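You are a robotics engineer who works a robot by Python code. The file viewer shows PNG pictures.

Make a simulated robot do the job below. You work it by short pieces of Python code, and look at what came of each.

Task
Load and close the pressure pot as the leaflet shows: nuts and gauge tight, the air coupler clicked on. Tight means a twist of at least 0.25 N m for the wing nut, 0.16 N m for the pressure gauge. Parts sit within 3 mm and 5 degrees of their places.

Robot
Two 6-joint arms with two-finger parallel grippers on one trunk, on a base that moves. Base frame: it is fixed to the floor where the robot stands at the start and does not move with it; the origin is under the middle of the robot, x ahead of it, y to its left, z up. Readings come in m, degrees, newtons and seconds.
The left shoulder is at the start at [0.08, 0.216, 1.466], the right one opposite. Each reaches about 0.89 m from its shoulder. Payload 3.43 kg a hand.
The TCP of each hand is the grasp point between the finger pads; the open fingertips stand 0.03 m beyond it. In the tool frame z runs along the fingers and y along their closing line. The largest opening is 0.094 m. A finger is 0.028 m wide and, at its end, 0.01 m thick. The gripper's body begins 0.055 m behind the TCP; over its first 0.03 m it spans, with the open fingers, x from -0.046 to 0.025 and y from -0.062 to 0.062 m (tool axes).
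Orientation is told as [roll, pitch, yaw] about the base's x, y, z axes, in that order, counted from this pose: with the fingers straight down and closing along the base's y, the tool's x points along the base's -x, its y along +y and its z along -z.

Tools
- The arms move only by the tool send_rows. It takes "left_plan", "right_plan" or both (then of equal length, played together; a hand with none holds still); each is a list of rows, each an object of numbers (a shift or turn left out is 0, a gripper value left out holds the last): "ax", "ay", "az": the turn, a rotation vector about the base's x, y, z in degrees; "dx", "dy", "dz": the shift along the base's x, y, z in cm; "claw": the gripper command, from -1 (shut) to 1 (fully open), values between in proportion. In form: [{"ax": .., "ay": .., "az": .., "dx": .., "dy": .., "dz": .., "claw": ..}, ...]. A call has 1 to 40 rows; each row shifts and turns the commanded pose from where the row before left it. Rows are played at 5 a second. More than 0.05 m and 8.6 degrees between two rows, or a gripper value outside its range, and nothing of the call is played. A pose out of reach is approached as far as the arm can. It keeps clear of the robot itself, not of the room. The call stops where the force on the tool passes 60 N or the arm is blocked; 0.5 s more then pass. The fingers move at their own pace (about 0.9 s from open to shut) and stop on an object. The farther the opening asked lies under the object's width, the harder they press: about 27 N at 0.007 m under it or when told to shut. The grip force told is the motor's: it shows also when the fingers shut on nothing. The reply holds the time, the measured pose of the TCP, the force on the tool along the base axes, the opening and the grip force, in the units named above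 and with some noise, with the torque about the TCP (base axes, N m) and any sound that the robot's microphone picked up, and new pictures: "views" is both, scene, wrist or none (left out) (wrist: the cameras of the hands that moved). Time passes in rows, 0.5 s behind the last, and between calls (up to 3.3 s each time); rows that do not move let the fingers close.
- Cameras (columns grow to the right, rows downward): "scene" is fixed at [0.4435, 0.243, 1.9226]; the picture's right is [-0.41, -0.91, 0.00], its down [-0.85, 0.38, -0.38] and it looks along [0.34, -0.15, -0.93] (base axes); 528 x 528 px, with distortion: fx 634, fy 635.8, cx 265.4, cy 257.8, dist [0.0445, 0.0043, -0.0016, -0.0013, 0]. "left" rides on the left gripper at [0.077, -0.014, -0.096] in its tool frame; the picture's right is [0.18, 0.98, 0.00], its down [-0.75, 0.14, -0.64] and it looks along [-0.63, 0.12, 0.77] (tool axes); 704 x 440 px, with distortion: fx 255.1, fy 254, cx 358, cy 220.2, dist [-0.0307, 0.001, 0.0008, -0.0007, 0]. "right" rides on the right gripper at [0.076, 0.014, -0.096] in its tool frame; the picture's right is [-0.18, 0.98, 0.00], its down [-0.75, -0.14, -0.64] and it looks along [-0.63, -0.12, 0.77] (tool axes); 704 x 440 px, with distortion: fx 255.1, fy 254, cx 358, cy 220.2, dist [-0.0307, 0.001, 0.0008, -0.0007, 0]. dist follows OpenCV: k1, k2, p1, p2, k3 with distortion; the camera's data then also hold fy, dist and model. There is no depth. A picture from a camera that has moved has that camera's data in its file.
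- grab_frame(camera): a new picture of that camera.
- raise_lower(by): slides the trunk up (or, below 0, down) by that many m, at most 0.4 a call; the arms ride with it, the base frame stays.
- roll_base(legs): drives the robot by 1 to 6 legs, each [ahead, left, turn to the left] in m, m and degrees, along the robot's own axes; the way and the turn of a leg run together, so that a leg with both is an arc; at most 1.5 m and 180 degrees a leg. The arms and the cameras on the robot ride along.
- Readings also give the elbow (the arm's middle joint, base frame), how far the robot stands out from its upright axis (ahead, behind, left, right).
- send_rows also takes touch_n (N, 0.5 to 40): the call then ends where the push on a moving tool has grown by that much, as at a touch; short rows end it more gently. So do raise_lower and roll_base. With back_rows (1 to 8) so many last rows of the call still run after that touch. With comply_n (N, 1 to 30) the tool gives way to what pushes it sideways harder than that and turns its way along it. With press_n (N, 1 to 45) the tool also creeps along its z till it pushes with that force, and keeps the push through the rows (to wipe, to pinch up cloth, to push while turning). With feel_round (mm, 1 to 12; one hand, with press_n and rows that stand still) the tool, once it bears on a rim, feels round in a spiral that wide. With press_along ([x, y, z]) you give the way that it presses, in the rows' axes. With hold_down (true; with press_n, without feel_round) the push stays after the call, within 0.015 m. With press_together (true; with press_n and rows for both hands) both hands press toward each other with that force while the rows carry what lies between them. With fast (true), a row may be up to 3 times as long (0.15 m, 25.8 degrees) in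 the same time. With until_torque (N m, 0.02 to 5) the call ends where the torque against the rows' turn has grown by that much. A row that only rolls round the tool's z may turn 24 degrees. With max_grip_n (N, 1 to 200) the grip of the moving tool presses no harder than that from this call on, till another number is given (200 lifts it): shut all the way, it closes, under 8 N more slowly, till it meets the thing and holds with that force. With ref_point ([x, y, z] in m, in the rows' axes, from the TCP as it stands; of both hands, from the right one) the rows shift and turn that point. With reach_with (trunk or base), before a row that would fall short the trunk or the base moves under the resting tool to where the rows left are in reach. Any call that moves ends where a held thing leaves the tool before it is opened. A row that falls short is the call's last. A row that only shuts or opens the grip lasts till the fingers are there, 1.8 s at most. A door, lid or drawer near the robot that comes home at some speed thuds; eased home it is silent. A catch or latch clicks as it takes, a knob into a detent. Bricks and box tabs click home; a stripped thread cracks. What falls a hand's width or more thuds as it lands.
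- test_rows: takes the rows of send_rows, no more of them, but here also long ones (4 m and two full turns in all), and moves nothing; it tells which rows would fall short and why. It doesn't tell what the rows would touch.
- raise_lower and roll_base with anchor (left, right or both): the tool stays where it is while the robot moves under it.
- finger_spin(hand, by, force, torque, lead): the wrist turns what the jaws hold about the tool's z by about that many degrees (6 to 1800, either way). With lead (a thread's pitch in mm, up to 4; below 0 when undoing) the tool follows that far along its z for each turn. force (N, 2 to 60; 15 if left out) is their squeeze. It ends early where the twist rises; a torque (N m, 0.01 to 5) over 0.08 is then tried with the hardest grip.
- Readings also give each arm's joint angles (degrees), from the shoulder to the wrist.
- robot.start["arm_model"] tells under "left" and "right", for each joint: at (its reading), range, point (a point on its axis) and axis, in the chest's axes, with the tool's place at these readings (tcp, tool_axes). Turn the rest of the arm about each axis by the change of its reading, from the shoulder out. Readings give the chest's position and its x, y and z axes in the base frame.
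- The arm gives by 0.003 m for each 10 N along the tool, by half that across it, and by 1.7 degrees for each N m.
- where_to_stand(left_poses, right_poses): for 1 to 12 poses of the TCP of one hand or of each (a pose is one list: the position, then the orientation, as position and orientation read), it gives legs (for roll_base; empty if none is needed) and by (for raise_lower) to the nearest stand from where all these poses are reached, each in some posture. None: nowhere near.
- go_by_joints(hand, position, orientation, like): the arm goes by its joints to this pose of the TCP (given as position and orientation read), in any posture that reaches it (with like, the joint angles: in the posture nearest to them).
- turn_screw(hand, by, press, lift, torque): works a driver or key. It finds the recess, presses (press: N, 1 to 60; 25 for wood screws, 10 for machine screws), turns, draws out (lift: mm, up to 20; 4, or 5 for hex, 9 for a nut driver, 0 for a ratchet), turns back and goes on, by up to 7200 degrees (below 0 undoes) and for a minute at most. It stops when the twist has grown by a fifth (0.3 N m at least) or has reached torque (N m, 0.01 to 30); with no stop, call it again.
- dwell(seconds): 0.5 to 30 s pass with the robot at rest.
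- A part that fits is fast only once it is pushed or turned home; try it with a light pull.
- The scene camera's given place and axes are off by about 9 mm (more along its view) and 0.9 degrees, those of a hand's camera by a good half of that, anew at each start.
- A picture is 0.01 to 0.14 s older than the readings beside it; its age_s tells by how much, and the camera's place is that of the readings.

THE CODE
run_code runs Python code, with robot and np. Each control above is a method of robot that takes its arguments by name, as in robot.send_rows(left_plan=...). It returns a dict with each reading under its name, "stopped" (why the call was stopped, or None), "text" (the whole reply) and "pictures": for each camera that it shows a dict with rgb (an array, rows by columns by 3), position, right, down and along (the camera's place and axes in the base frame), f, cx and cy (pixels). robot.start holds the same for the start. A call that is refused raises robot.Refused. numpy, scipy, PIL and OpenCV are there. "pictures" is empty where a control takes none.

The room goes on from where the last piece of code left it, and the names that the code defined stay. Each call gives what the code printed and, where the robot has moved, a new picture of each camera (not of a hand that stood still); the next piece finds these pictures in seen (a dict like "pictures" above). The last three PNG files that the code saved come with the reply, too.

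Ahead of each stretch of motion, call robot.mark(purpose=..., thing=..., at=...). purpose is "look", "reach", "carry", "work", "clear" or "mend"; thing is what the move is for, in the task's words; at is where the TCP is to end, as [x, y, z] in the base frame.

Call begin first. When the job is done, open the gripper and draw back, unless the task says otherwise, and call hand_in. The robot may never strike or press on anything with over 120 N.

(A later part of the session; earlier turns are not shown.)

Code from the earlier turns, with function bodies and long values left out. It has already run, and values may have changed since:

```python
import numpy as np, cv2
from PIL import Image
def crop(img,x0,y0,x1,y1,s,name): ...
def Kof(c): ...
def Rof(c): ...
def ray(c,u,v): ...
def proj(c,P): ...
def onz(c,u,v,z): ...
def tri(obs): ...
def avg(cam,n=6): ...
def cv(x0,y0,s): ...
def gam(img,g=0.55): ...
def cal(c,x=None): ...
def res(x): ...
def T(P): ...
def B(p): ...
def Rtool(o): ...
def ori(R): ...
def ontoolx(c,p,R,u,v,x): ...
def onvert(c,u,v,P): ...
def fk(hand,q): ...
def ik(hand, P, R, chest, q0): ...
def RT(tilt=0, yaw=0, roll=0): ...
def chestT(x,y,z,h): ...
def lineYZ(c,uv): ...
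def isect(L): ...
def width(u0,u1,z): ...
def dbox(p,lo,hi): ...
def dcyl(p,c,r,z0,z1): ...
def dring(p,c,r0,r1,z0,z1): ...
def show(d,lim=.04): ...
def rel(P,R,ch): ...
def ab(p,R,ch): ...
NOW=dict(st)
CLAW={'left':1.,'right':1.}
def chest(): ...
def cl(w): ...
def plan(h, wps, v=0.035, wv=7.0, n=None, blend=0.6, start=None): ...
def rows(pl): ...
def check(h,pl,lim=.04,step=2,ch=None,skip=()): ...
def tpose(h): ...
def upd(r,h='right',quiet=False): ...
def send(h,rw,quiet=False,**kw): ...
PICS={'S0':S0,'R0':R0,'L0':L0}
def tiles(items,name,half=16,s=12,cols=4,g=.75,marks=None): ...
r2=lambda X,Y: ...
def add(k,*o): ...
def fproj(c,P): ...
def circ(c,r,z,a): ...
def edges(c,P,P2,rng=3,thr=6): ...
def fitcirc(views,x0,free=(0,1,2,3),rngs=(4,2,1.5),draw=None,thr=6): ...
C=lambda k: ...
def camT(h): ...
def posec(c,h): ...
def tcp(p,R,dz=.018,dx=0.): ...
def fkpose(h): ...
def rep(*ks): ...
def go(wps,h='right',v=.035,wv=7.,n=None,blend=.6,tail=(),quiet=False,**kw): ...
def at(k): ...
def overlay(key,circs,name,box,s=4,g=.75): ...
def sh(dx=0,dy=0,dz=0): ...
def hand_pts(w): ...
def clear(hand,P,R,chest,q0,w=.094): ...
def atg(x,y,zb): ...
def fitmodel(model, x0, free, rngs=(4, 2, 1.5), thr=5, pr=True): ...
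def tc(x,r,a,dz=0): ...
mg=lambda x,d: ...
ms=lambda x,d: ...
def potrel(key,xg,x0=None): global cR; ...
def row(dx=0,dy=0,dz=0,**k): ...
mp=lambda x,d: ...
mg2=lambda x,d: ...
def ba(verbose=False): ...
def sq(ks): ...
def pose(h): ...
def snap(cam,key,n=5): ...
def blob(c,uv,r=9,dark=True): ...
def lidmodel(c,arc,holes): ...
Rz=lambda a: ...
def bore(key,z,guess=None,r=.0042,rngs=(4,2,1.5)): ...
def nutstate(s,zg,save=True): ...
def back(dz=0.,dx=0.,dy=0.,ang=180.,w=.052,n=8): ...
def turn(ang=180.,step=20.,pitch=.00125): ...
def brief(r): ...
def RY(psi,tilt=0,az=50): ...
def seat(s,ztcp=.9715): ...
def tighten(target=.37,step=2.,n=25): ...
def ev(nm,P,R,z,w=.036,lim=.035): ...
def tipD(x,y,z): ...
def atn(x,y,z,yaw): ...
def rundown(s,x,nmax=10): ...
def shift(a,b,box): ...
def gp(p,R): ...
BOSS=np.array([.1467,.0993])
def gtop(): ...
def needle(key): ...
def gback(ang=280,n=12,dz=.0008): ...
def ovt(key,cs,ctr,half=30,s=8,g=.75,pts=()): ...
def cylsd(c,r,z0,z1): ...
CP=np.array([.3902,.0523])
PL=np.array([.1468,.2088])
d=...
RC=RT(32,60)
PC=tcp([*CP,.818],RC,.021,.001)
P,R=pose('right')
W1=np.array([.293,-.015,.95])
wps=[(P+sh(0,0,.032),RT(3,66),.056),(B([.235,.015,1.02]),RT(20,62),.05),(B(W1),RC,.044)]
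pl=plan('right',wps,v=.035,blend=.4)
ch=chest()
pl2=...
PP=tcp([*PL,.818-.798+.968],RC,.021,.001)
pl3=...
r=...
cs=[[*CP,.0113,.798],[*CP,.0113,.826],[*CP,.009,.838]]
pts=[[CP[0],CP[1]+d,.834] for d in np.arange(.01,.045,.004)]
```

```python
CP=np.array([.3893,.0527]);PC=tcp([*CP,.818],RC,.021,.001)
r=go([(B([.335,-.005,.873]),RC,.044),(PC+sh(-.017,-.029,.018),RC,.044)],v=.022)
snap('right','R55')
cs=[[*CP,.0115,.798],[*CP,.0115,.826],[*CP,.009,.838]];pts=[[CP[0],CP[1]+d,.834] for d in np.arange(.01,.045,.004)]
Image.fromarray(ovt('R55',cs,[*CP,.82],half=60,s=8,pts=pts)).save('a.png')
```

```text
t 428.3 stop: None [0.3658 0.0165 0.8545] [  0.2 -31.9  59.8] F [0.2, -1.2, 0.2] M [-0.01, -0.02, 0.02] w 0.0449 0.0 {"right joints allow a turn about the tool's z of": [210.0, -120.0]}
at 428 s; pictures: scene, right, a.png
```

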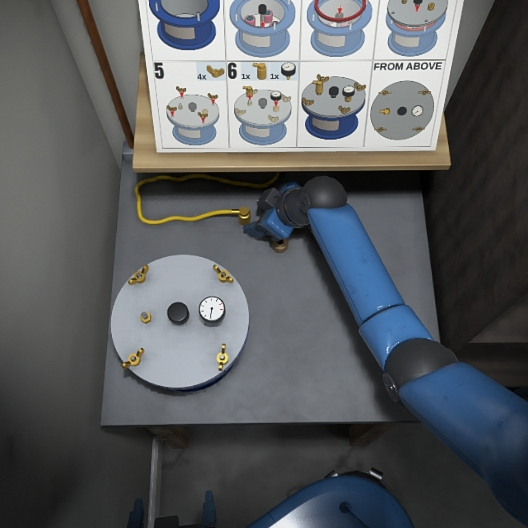

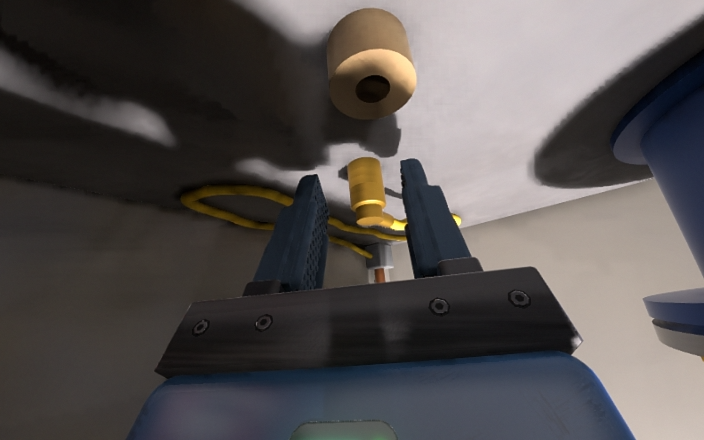

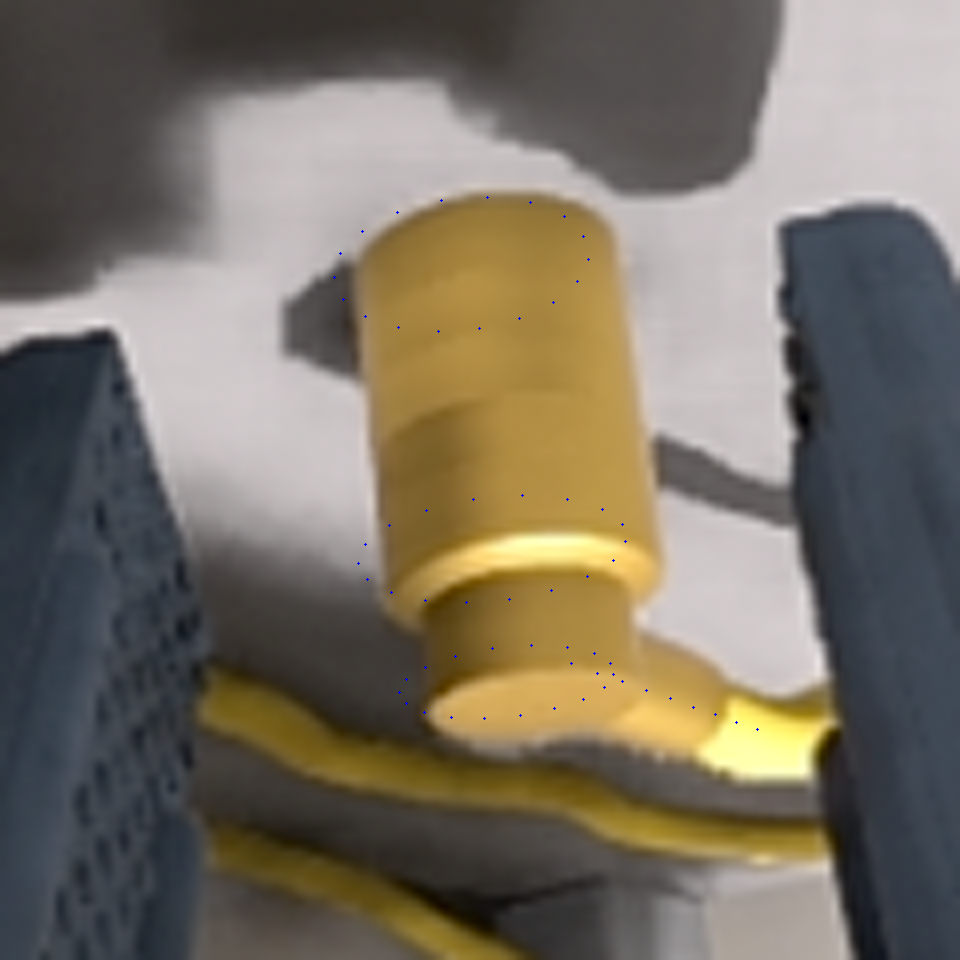

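```python
snap('scene','S55')
print(np.abs(PICS['S55']['rgb'][205:228,232:251].astype(float)-PICS['S54']['rgb'][205:228,232:251]).mean())
x0=[.3873,.0539]
t1=fitcirc([(C('R55'),np.r_[np.arange(120,420,8.)])],[*x0,.009,.8395],free=(0,1,3))
b1=fitcirc([(C('R55'),np.arange(160,321,6.))],[*x0,.0118,.798],free=(0,1,2))
cs=[b1,[*b1[:3],.828],t1,[*b1[:2],.009,.839]]
Image.fromarray(ovt('R55',cs,[*CP,.82],half=60,s=8)).save('a.png')
print(tpose('right'),tpose('right'),T(PICS['R55']['tcp']),T(fkpose('right')[0]),T(np.array(NOW['right_position'])))
```

```text
4.360793287566743
[0.3863 0.0525 0.009  0.8409] n 38 med 0.11
[0.3875 0.0542 0.0119 0.798 ] n 26 med 0.1
(array([0.3658, 0.0165, 0.8545]), array([  0.2, -31.9,  59.8])) (array([0.3658, 0.0165, 0.8545]), array([  0.2, -31.9,  59.8])) [0.36583835 0.01653907 0.85452603] [0.36511448 0.0163096  0.85308168] [0.36608034 0.01800674 0.8559    ]
at 428 s; pictures: a.png
```

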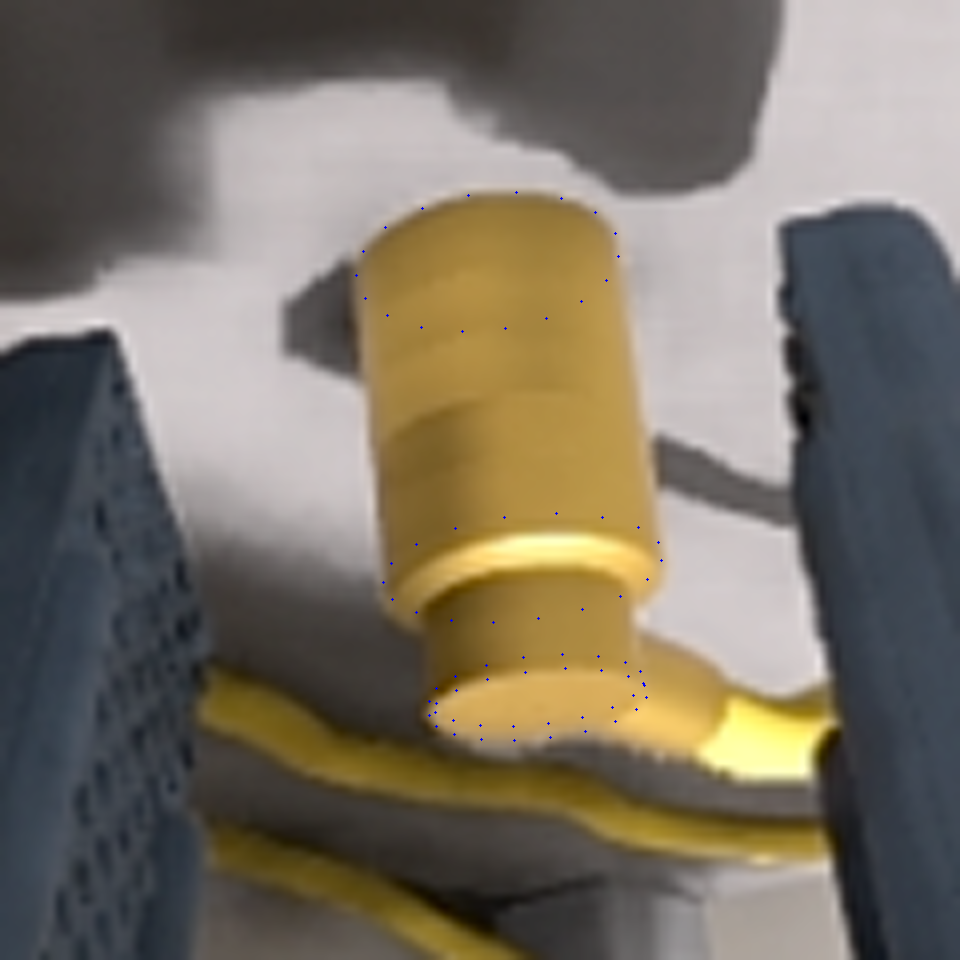

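```python
CP=np.array([.3875,.0540]);PC=tcp([*CP,.8185],RC,.021,.0005)
robot.mark(purpose='reach',thing='air coupler',at=[float(v) for v in PC])
r=go([(PC,RC,.038)],v=.014,tail=[dict(),dict(claw=-1)])
snap('right','R56');snap('scene','S56')
t1=fitcirc([(C('R56'),np.r_[np.arange(120,420,8.)])],[*CP,.0089,.84],free=(0,1,2))
b1=fitcirc([(C('R56'),np.arange(175,306,6.))],[*CP,.0119,.798],free=(0,1))
Image.fromarray(ovt('R56',[b1,[*b1[:3],.828],t1],[*CP,.82],half=65,s=7)).save('a.png')
```

```text
t 430.2 stop: None [0.3828 0.0441 0.8364] [  0.2 -32.   59.9] F [-0.3, 0.6, -0.6] M [0.01, -0.04, 0.01] w 0.023 27.2 {'left_mean force': [0.21, -0.12, 0.36], 'right_mean force': [0.0, -0.08, -0.13], "right joints allow a turn about the tool's z of": [210.0, -120.0]}
[0.3889 0.0537 0.0089 0.84  ] n 33 med 0.15
[0.3884 0.0533 0.0119 0.798 ] n 19 med 0.01
at 430 s; pictures: scene, right, a.png
```

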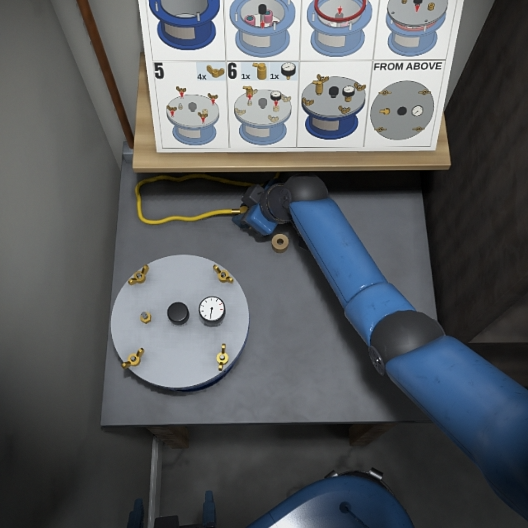

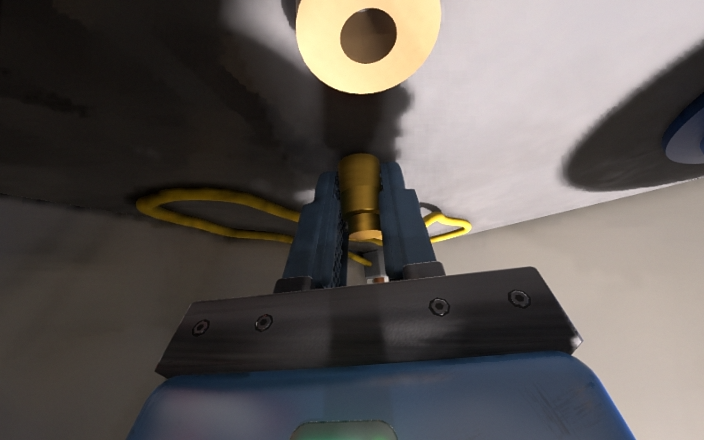

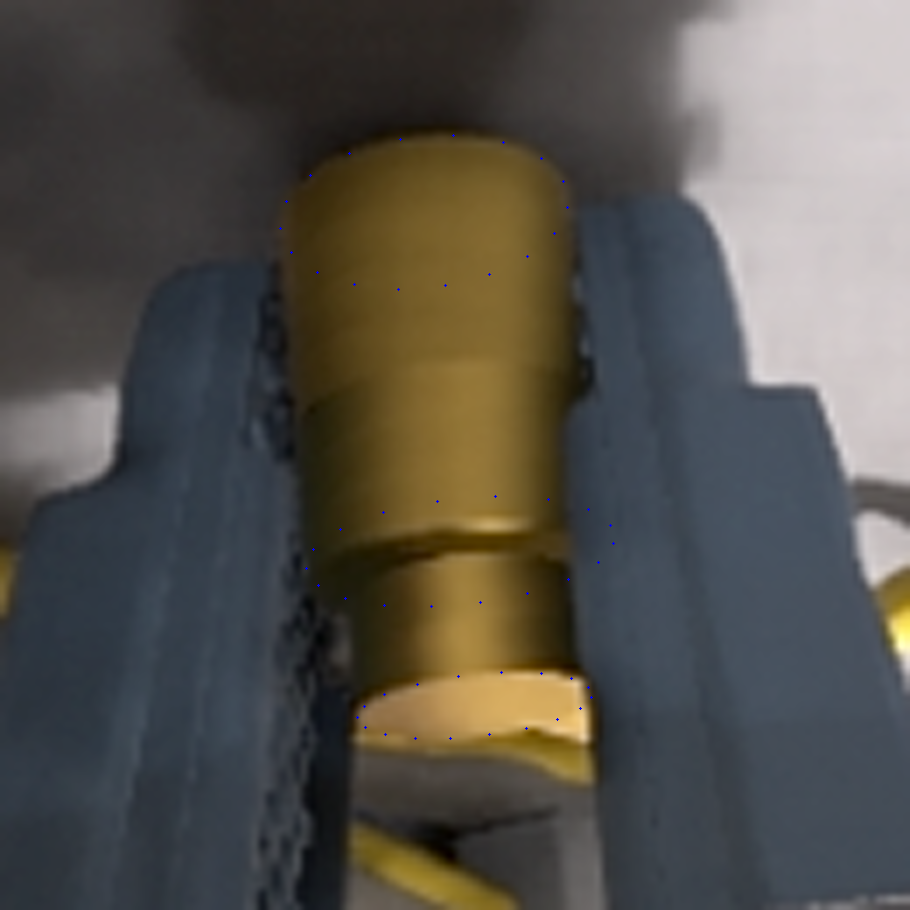

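```python
c=PICS['R56'];CH=c['Rt'].T@(B([.3885,.0534,.798])-c['tcp']);CAX=c['Rt'].T@np.array([0,0,-1.]);print(CH,CAX)
def cp(p,R=None): R=RC if R is None else R;return B(p)-R@CH
def cbot():
    P,R=pose('right');return T(P+R@CH).round(4)
P,R=pose('right')
pl3=plan('right',[(P+sh(-.008,0,.016),RC,None),(B([.31,.032,.885]),RC,None),(B([.287,.04,.955]),RC,None),(B([.272,.07,1.025]),RC,None),(B([.255,.19,1.035]),RC,None)],v=.03)
check('right',pl3,step=1,skip=('coupler','hose'))
robot.mark(purpose='carry',thing='air coupler',at=[float(v) for v in cp([*PL,.943])])
r=send('right',rows(pl3))
snap('right','R57');snap('scene','S57');snap('left','L57')
crop(gam(PICS['S57']['rgb'],.8),80,150,330,400,4,'a.png')
crop(gam(PICS['L57']['rgb'],.75),240,150,460,330,4,'b.png')
```

```text
[ 0.01113567 -0.00036919  0.03833258] [ 0.53013951 -0.00326871  0.84790413]
0 [0.383 0.044 0.836] [  9  34   0  45  23 -54 -46] 0.0 {'table': 0.006, 'shelf': 0.035}
1 [0.379 0.044 0.842] [  8  32   0  48  22 -56 -45] 0.0 {'table': 0.011, 'shelf': 0.032}
2 [0.364 0.042 0.855] [  8  28   0  58  21 -61 -42] 0.0 {'table': 0.025, 'shelf': 0.022}
3 [0.341 0.038 0.869] [  7  23   0  68  20 -66 -39] 0.0 {'table': 0.039, 'shelf': 0.024}
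4 [0.319 0.034 0.884] [  7  19   0  77  19 -70 -37] 0.0 {'shelf': 0.036}
5 [0.304 0.035 0.905] [  6  17   0  84  18 -74 -34] 0.0 {'nuts': 0.033}
6 [0.295 0.037 0.931] [  5  16   0  89  17 -79 -32] 0.0 {'nuts': 0.039}
7 [0.287 0.043 0.957] [  4  17   0  94  16 -83 -30] 0.0 {'shelf': 0.027}
8 [0.281 0.052 0.983] [  2  18   0  97  16 -87 -27] 0.0 {'shelf': 0.024}
9 [0.276 0.064 1.007] [  1  19   0 100  15 -90 -25] 0.0 {'shelf': 0.023, 'nuts': 0.039}
10 [0.271 0.081 1.023] [ -1  21   0 100  14 -92 -22] 0.0 {'shelf': 0.024}
11 [0.267 0.107 1.028] [ -4  23   0  98  12 -91 -20] 0.0 {'shelf': 0.028}
12 [0.263 0.135 1.03 ] [ -7  25   0  95  11 -90 -18] 0.0 {'shelf': 0.032}
13 [0.259 0.162 1.033] [-10  27   0  91   9 -88 -16] 0.0 {'shelf': 0.036}
14 [0.256 0.183 1.034] [-12  29   0  89   8 -87 -14] 0.0 {'shelf': 0.039}
15 [0.255 0.19  1.035] [-13  30   0  88   8 -86 -14] 0.0 {}
t 433.5 stop: None [0.2552 0.188  1.0343] [ -0.1 -32.1  60.2] F [-0.3, -2.4, -0.5] M [-0.05, 0.11, -0.08] w 0.023 27.0 {"right joints allow a turn about the tool's z of": [180.0, -150.0]}
at 434 s; pictures: scene, right, a.png, b.png
```

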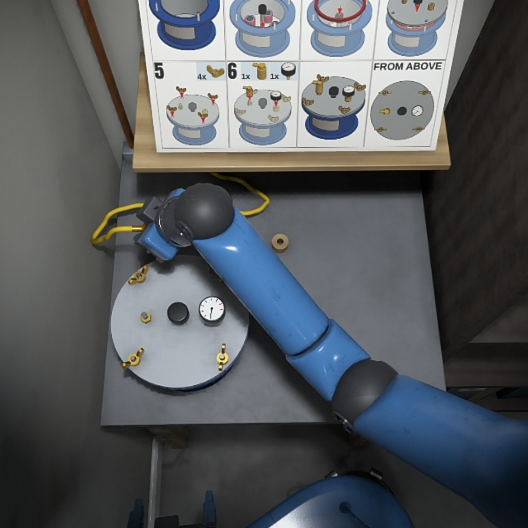

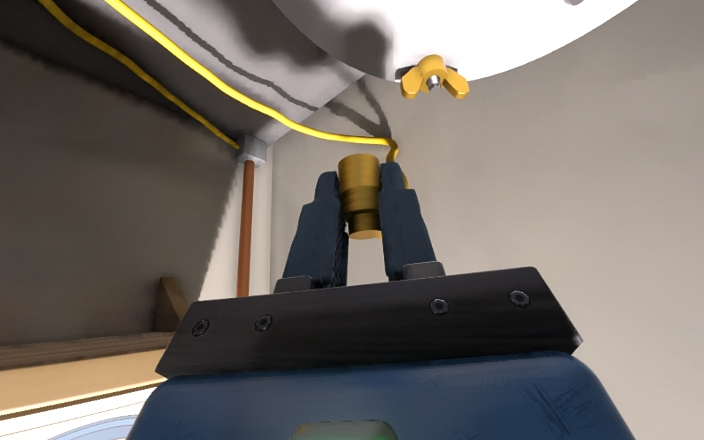

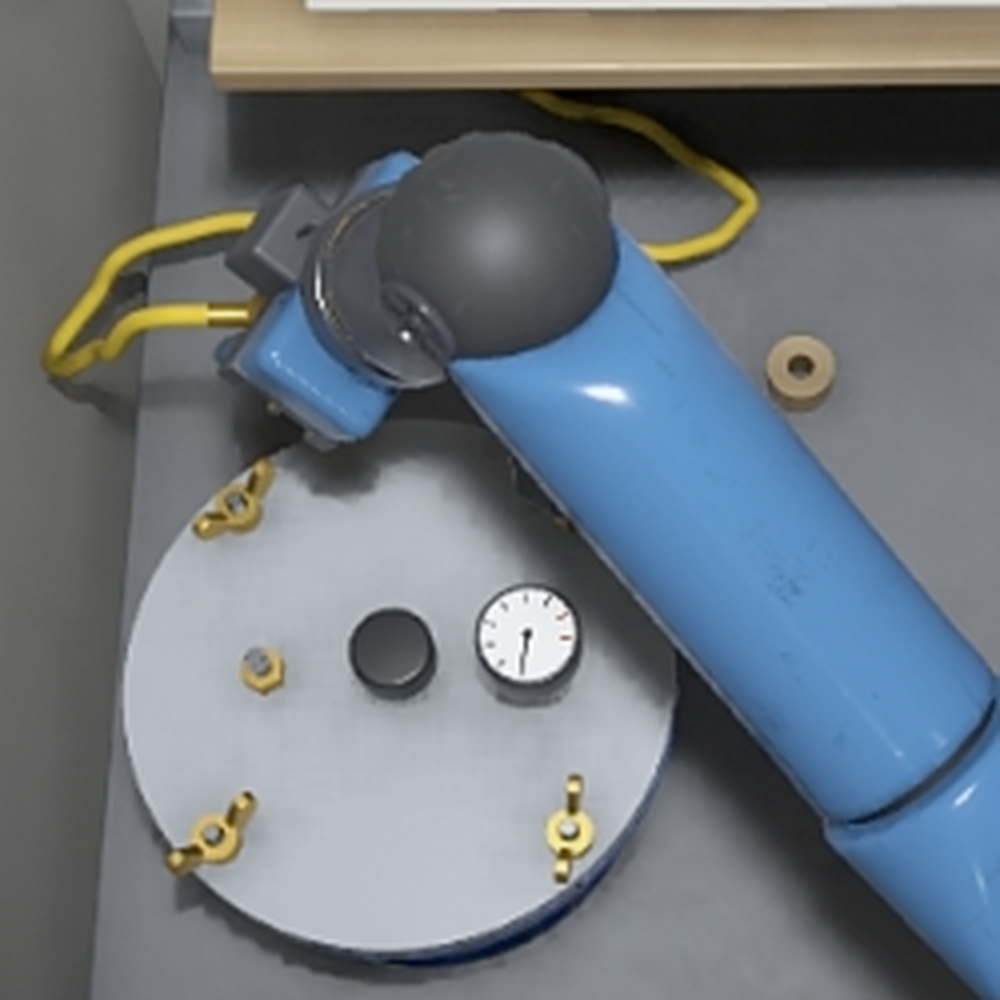

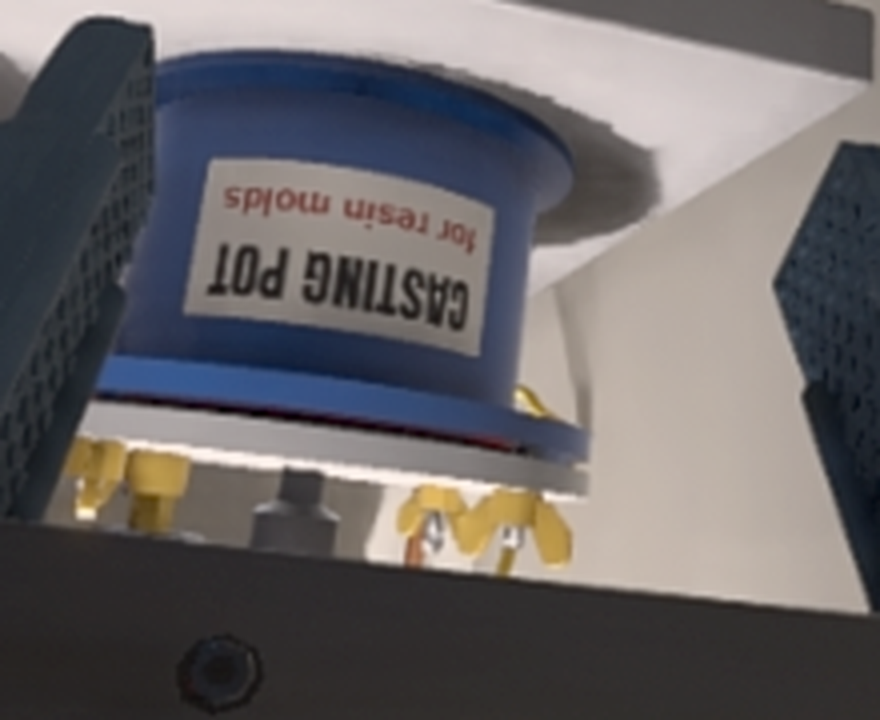

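```python
pl4=plan('right',[(cp([.155,.208,.99]),RC,None),(cp([*PL,.969]),RC,None)],v=.02)
r=send('right',rows(pl4));print(cbot())
snap('right','R58');snap('scene','S58');snap('left','L58')
cb=cbot()
t1=fitcirc([(C('R58'),np.r_[np.arange(120,420,8.)])],[*cb[:2],.0089,cb[2]+.042],free=(0,1,2))
b1=fitcirc([(C('R58'),np.arange(175,306,6.))],[*cb[:2],.0119,cb[2]],free=(0,1))
cs=[b1,t1,[*PL,.009,.934],[*PL,.009,.942],[*PL,.0041,.942],[*PL,.0027,.96]]
Image.fromarray(ovt('R58',cs,[*PL,.972],half=75,s=7)).save('a.png')
crop(gam(PICS['S58']['rgb'],.8),60,150,330,400,4,'b.png')
Image.fromarray(ovt('L58',cs,[*PL,.95],half=40,s=10)).save('c.png')
```

```text
t 436.0 stop: None [0.14   0.2004 1.0063] [ -0.2 -32.2  60.1] F [-0.2, -2.0, -0.8] M [-0.1, 0.02, -0.1] w 0.0229 27.1 {"right joints allow a turn about the tool's z of": [170.0, -170.0]}
[0.1459 0.2097 0.9679]
[0.147  0.2117 0.0082 1.0099] n 35 med 0.38
[0.1456 0.2092 0.0119 0.9679] n 22 med 0.19
at 436 s; pictures: scene, right, a.png, b.png, c.png
```

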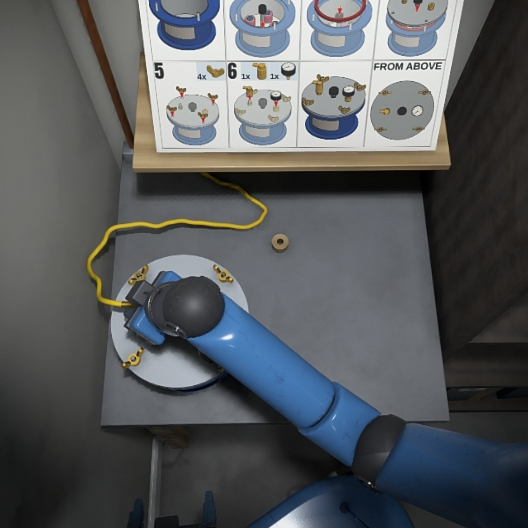

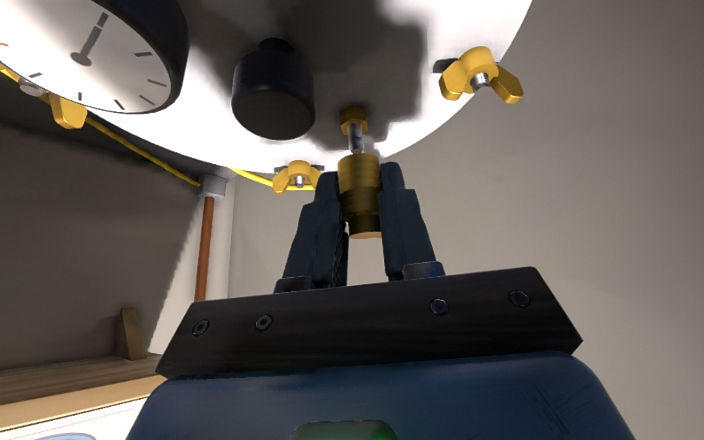

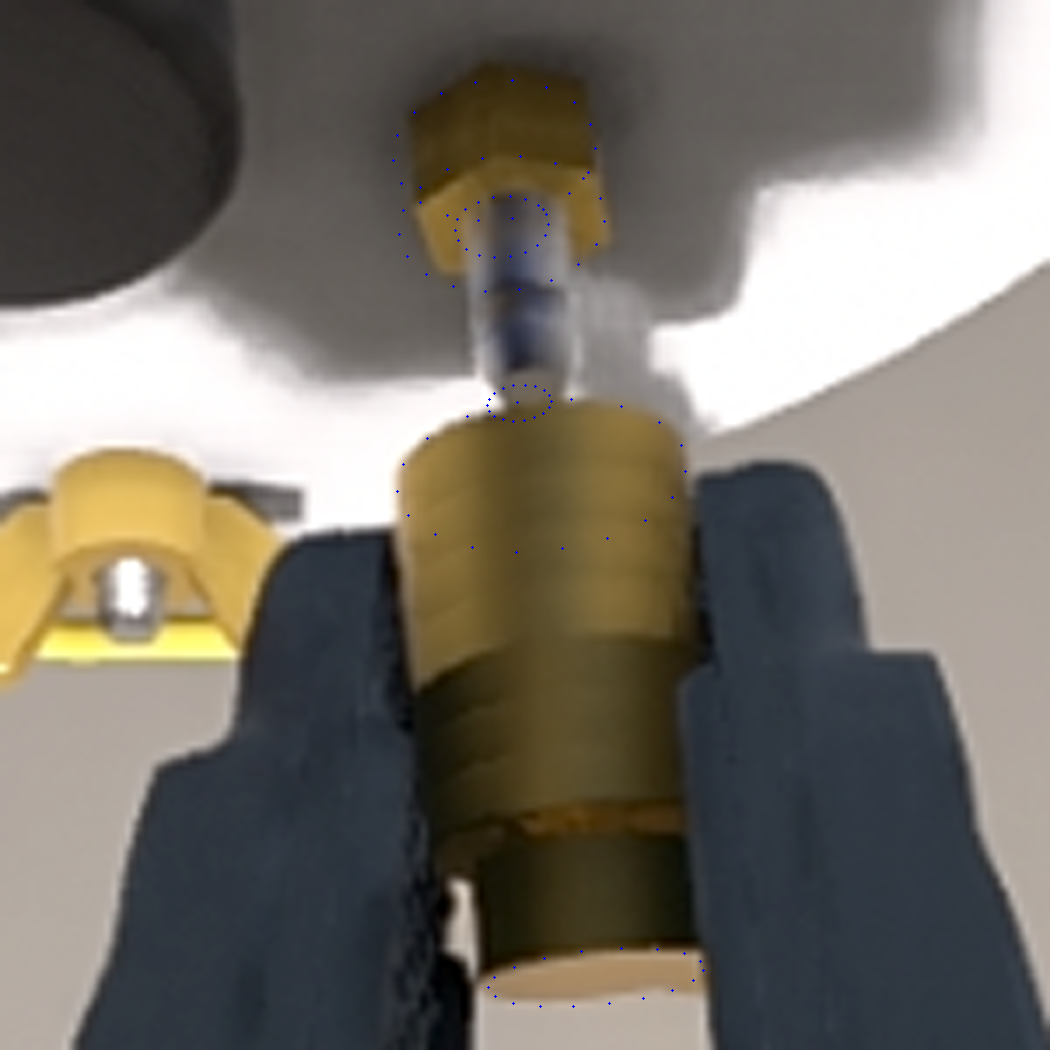

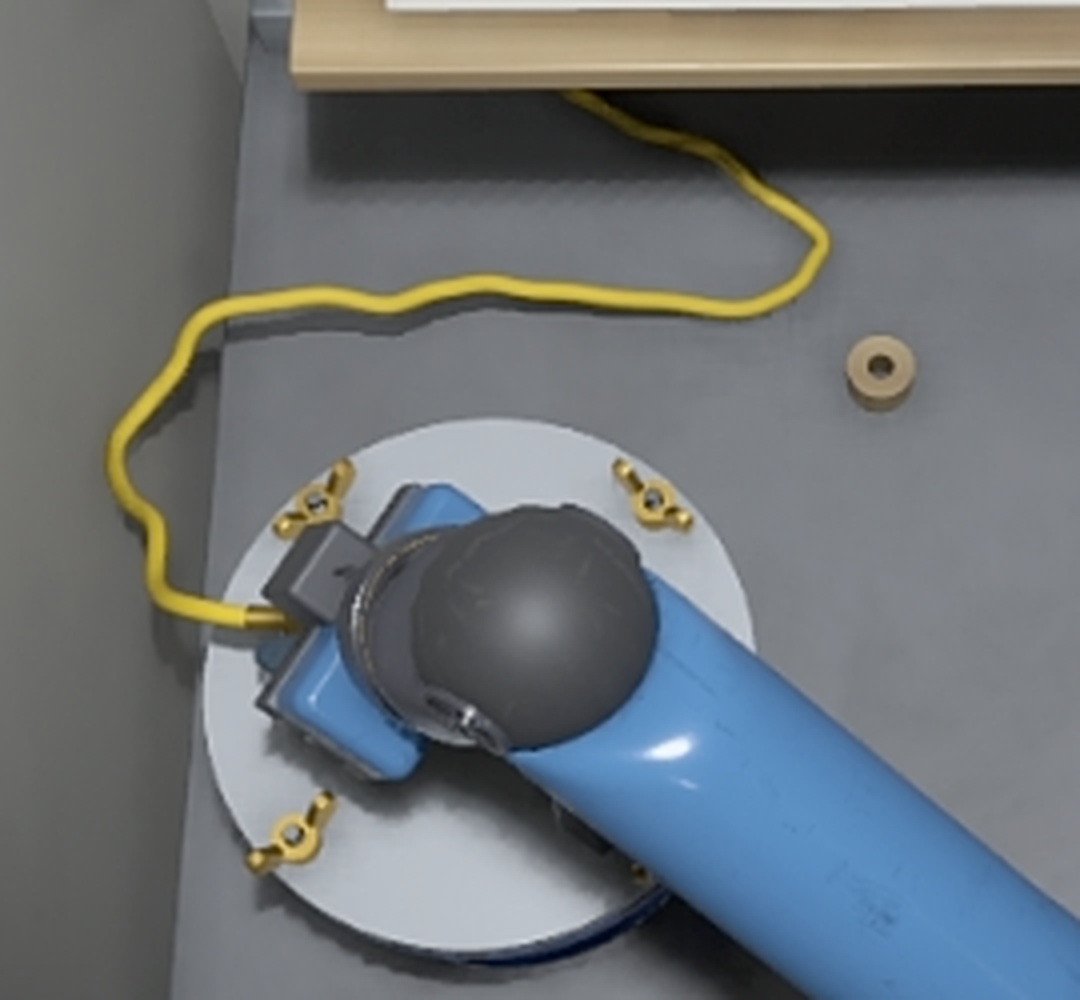

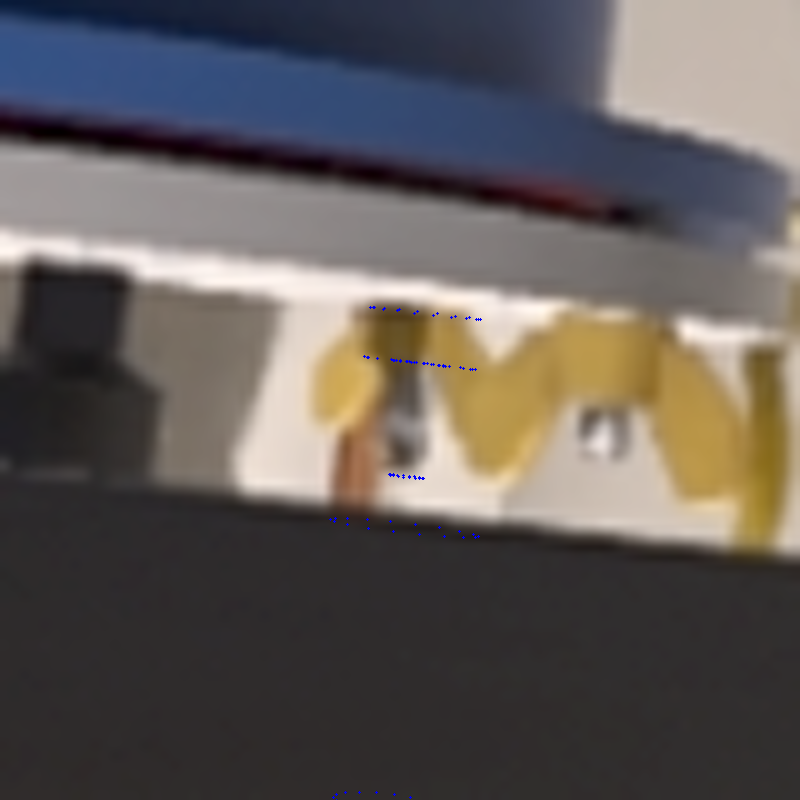

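```python
snap('scene','S58',12)
pts=[[cb[0]+s_,cb[1]+d,cb[2]+.038] for d in np.arange(.012,.04,.003) for s_ in (-.0045,0,.0045)]
a=ovt('S58',[],[cb[0],cb[1]+.025,cb[2]+.038],half=20,s=16,pts=pts)
c=PICS['R57'];cb7=T(c['tcp']+c['Rt']@CH)
pts=[[cb7[0]+s_,cb7[1]+d,cb7[2]+.038] for d in np.arange(.012,.04,.003) for s_ in (-.0045,0,.0045)]
b=ovt('S57',[],[cb7[0],cb7[1]+.025,cb7[2]+.038],half=20,s=16,pts=pts)
Image.fromarray(np.hstack([a,b])).save('a.png')
Image.fromarray(np.hstack([cv2.resize(gam(PICS[k]['rgb'],.6)[145:245,330:395],None,fx=7,fy=7,interpolation=cv2.INTER_CUBIC) for k in ('R56','R57','R58')])).save('b.png')
overlay('R58',[[*BOSS,.0189,.984],[*BOSS,.001,.985],[.147,.1537,.017,.967],[.147,.1537,.112,.934],[*PL,.0027,.96],[.0772,.2222,.009,.934],[.2158,.2229,.009,.934]],'c.png',(0,0,560,220),2,.6)
```

```text
at 436 s; pictures: a.png, b.png, c.png
```

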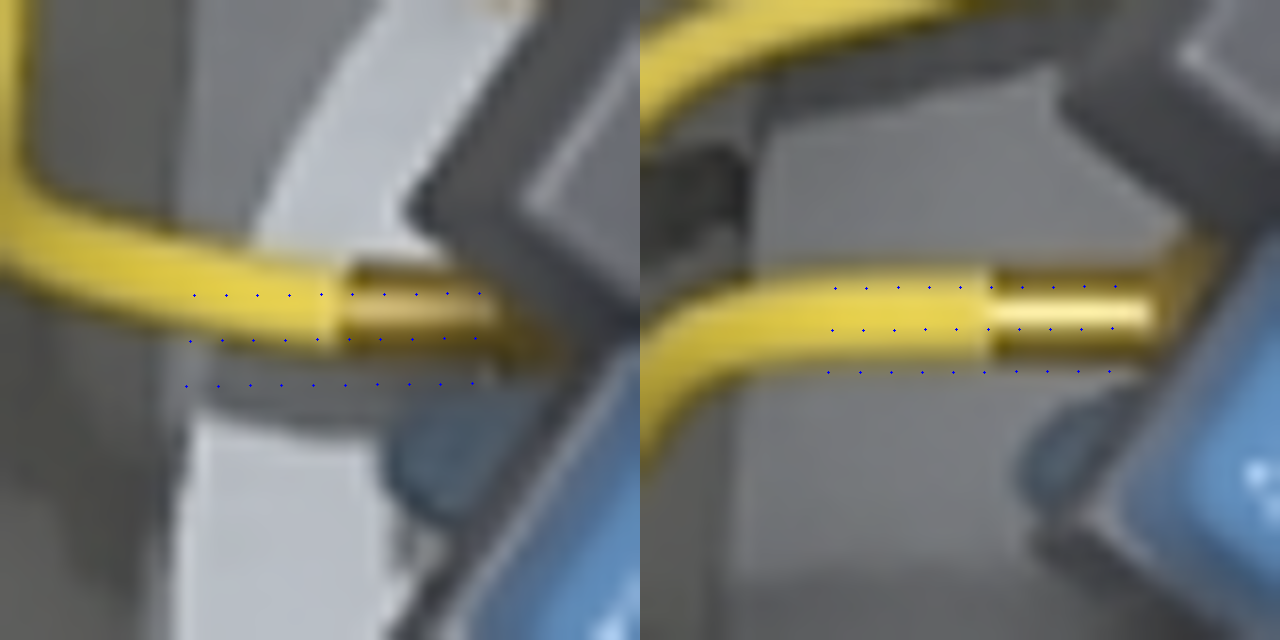

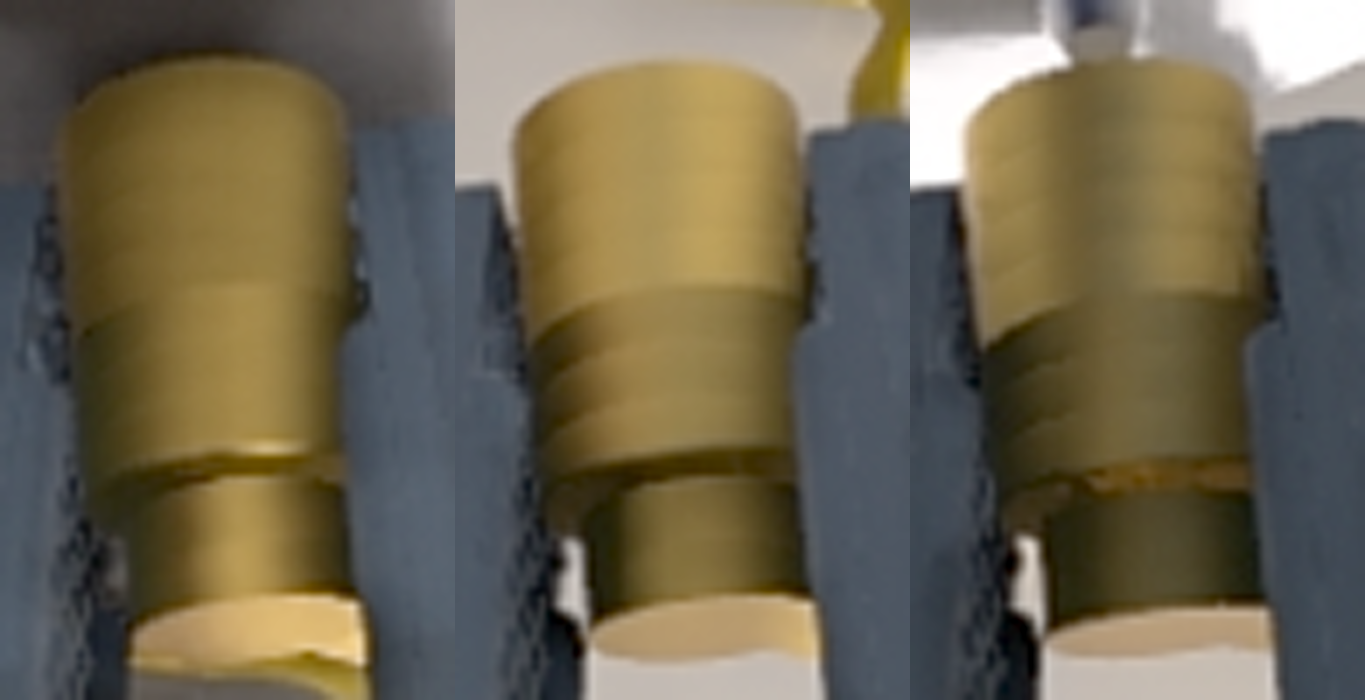

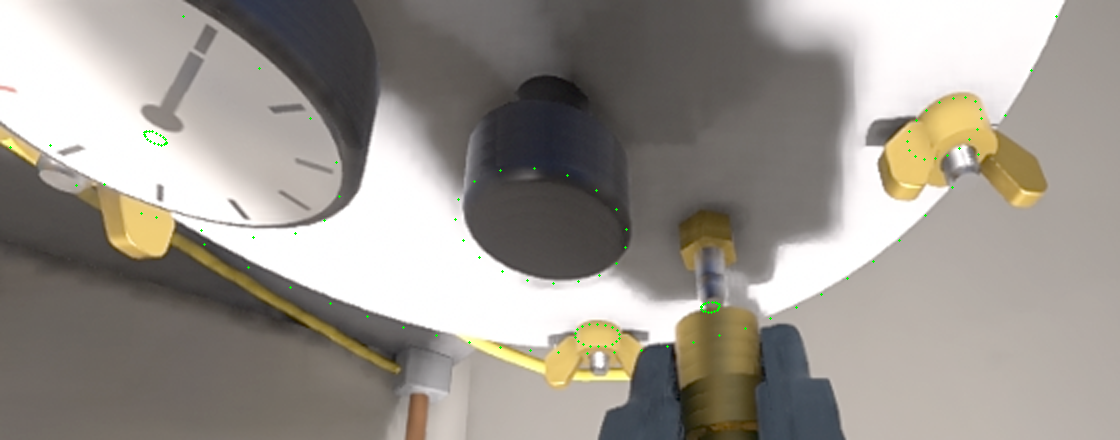

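```python
P,R=pose('right');rp=[float(v) for v in R@CH]
r=send('right',[row(0,-.0001,-.003,az=1.2)]*2+[row(dz=-.0015)]*14,touch_n=4,ref_point=rp)
print(cbot())
snap('right','R59');snap('left','L59')
crop(gam(PICS['R59']['rgb'],.6),300,100,420,250,6,'a.png')
Image.fromarray(ovt('L59',[[*PL,.009,.942]],[*PL,.95],half=40,s=10)).save('c.png')
```

```text
t 438.2 stop: stopped in row 9 (right hand): the force on the tool changed by as much as was asked; the commanded pose now lies on the row's line, as far along as the tool got [0.1425 0.2009 0.9952] [  0.3 -32.1  62.2] F [0.0, -0.6, -0.4] M [0.01, 0.02, -0.16] w 0.0229 27.1 {"right joints allow a turn about the tool's z of": [170.0, -160.0], 'stopped in row 9 (right hand)': "the force on the tool changed by as much as was asked; the commanded pose now lies on the row's line, as far along as the tool got"}
[0.1477 0.2104 0.9568]
at 438 s; pictures: scene, right, a.png, c.png
```

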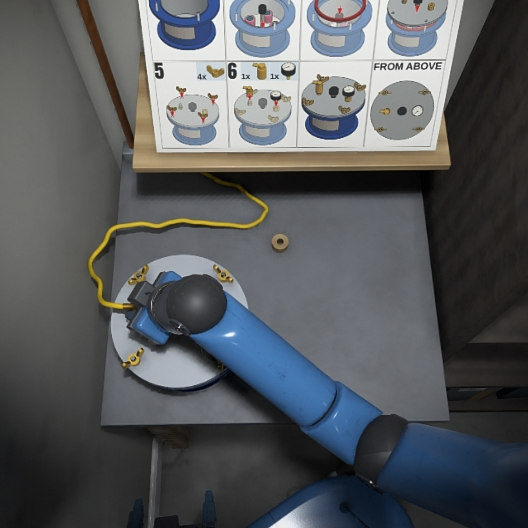

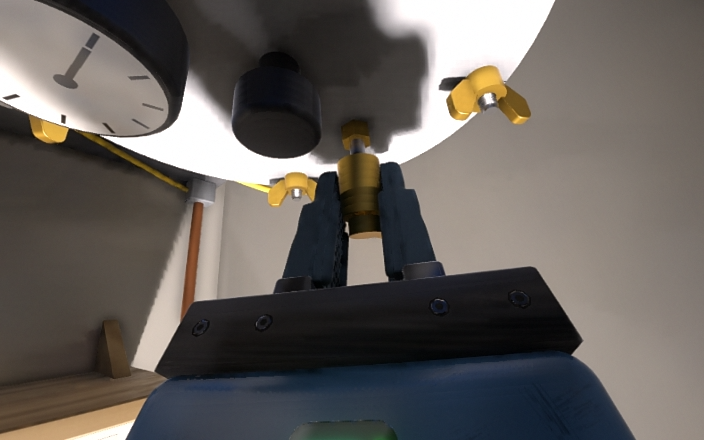

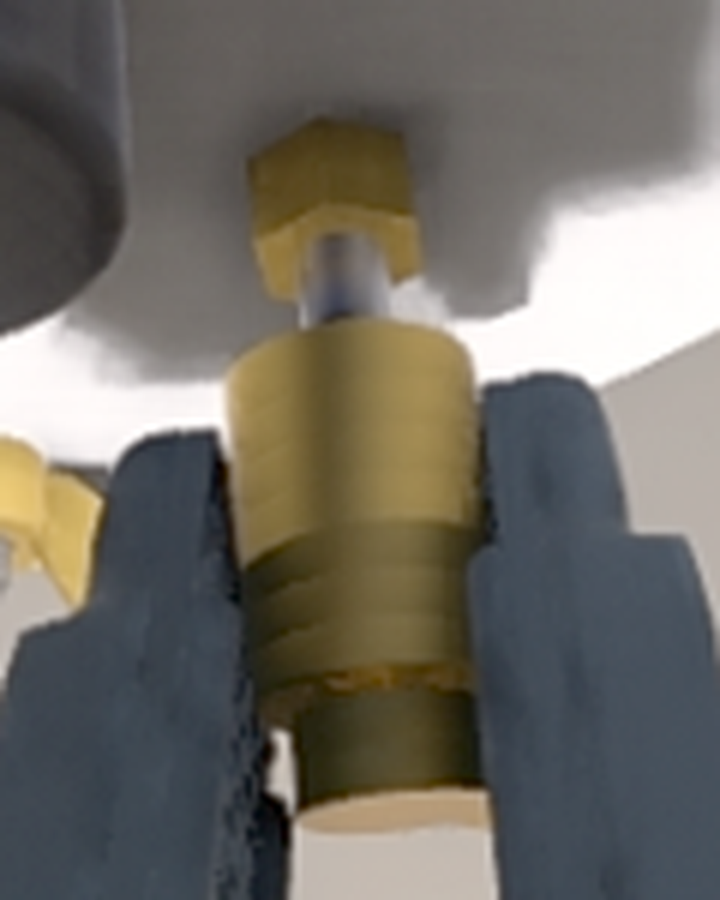

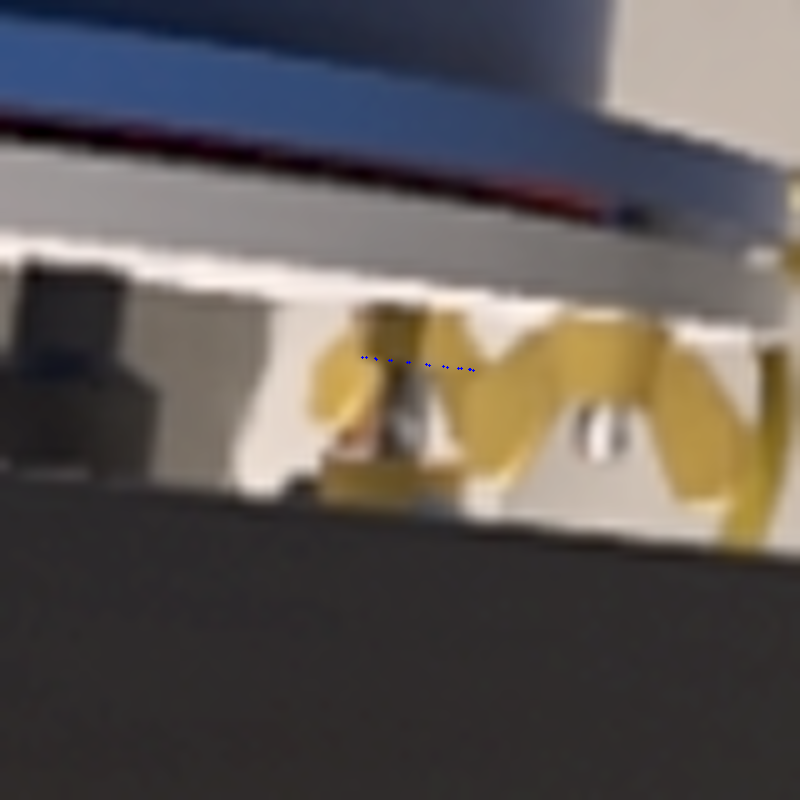

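```python
robot.mark(purpose='work',thing='air coupler',at=[float(v) for v in cp([*PL,.942])])
r=send('right',[row(dz=-.0015)]*10,touch_n=7)
print(cbot())
snap('right','R60');snap('left','L60')
crop(gam(PICS['R60']['rgb'],.6),300,100,420,250,6,'a.png')
Image.fromarray(ovt('L60',[[*PL,.009,.942]],[*PL,.95],half=40,s=10)).save('c.png')
```

```text
t 440.2 stop: stopped in row 7 (right hand): the force on the tool changed by as much as was asked; the commanded pose now lies on the row's line, as far along as the tool got [0.1417 0.2009 0.9886] [  0.5 -32.2  62.2] F [0.6, 0.0, -3.6] M [-0.05, 0.03, -0.13] w 0.0229 27.4 {"right joints allow a turn about the tool's z of": [170.0, -160.0], 'stopped in row 7 (right hand)': "the force on the tool changed by as much as was asked; the commanded pose now lies on the row's line, as far along as the tool got"}
[0.1469 0.2106 0.9502]
at 440 s; pictures: scene, right, a.png, c.png
```

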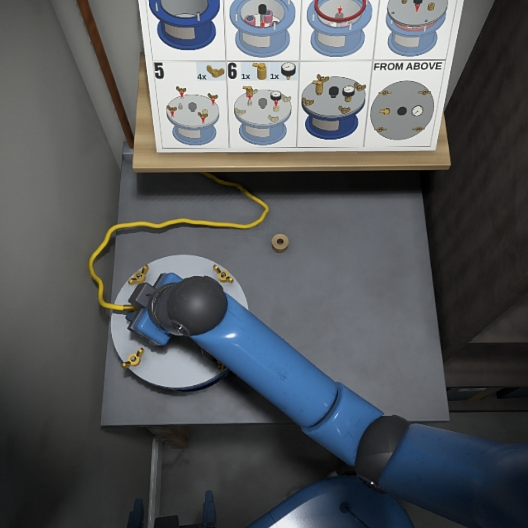

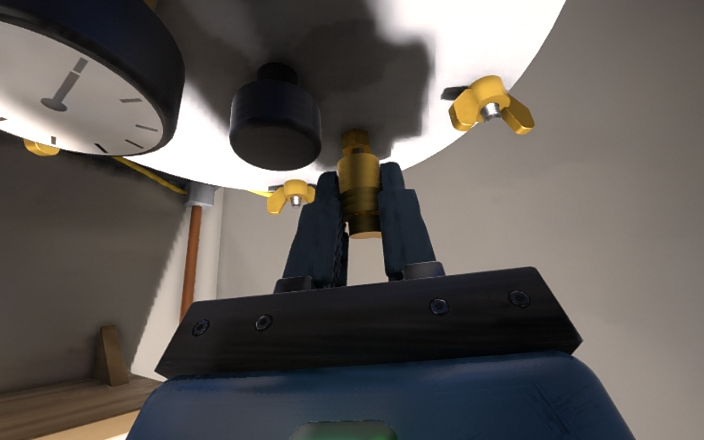

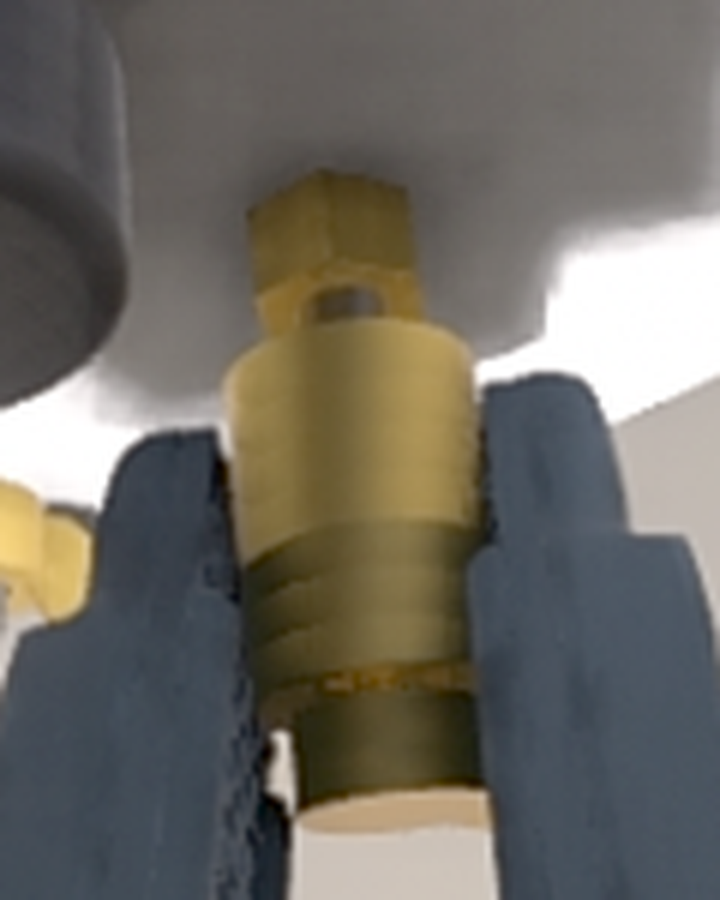

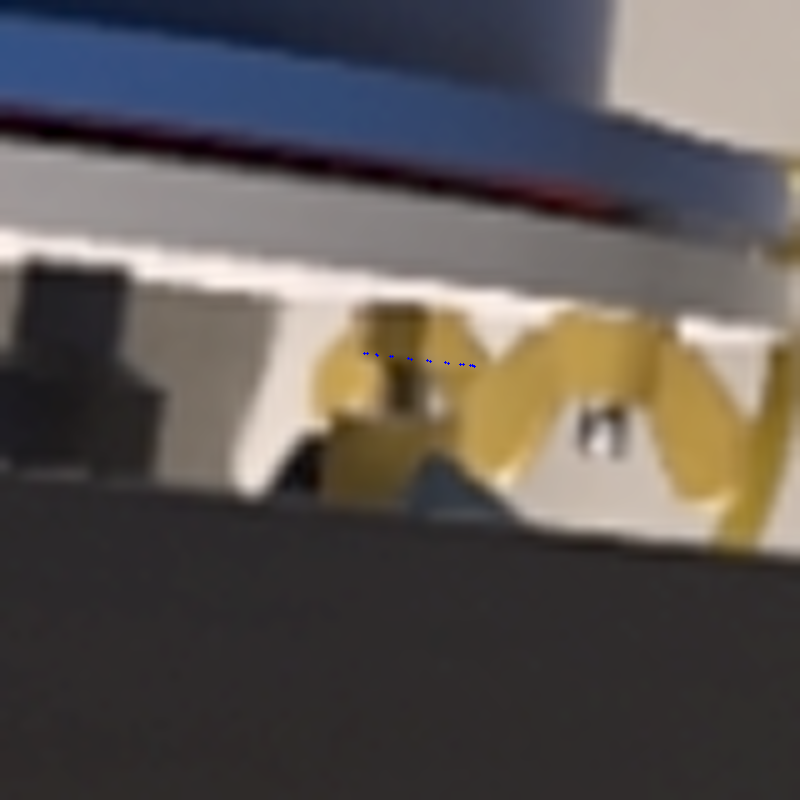

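```python
r=send('right',[row(dz=-.0014)]*10,touch_n=30)
print(cbot());print([l for l in r['text'].split('\n') if not l.startswith(('left','right','chest','robot','trunk','stands'))])
snap('right','R61');snap('left','L61')
crop(gam(PICS['R61']['rgb'],.6),300,100,420,250,6,'a.png')
Image.fromarray(ovt('L61',[[*PL,.009,.942]],[*PL,.95],half=40,s=10)).save('c.png')
```

```text
t 442.5 stop: None [0.1409 0.2003 0.9851] [ -0.1 -33.3  62.4] F [-0.7, 1.2, 13.0] M [0.12, -0.16, -0.1] w 0.0229 27.1 {"right joints allow a turn about the tool's z of": [170.0, -160.0]}
[0.1468 0.2105 0.947 ]
['t: 442.5']
at 443 s; pictures: scene, right, a.png, c.png
```

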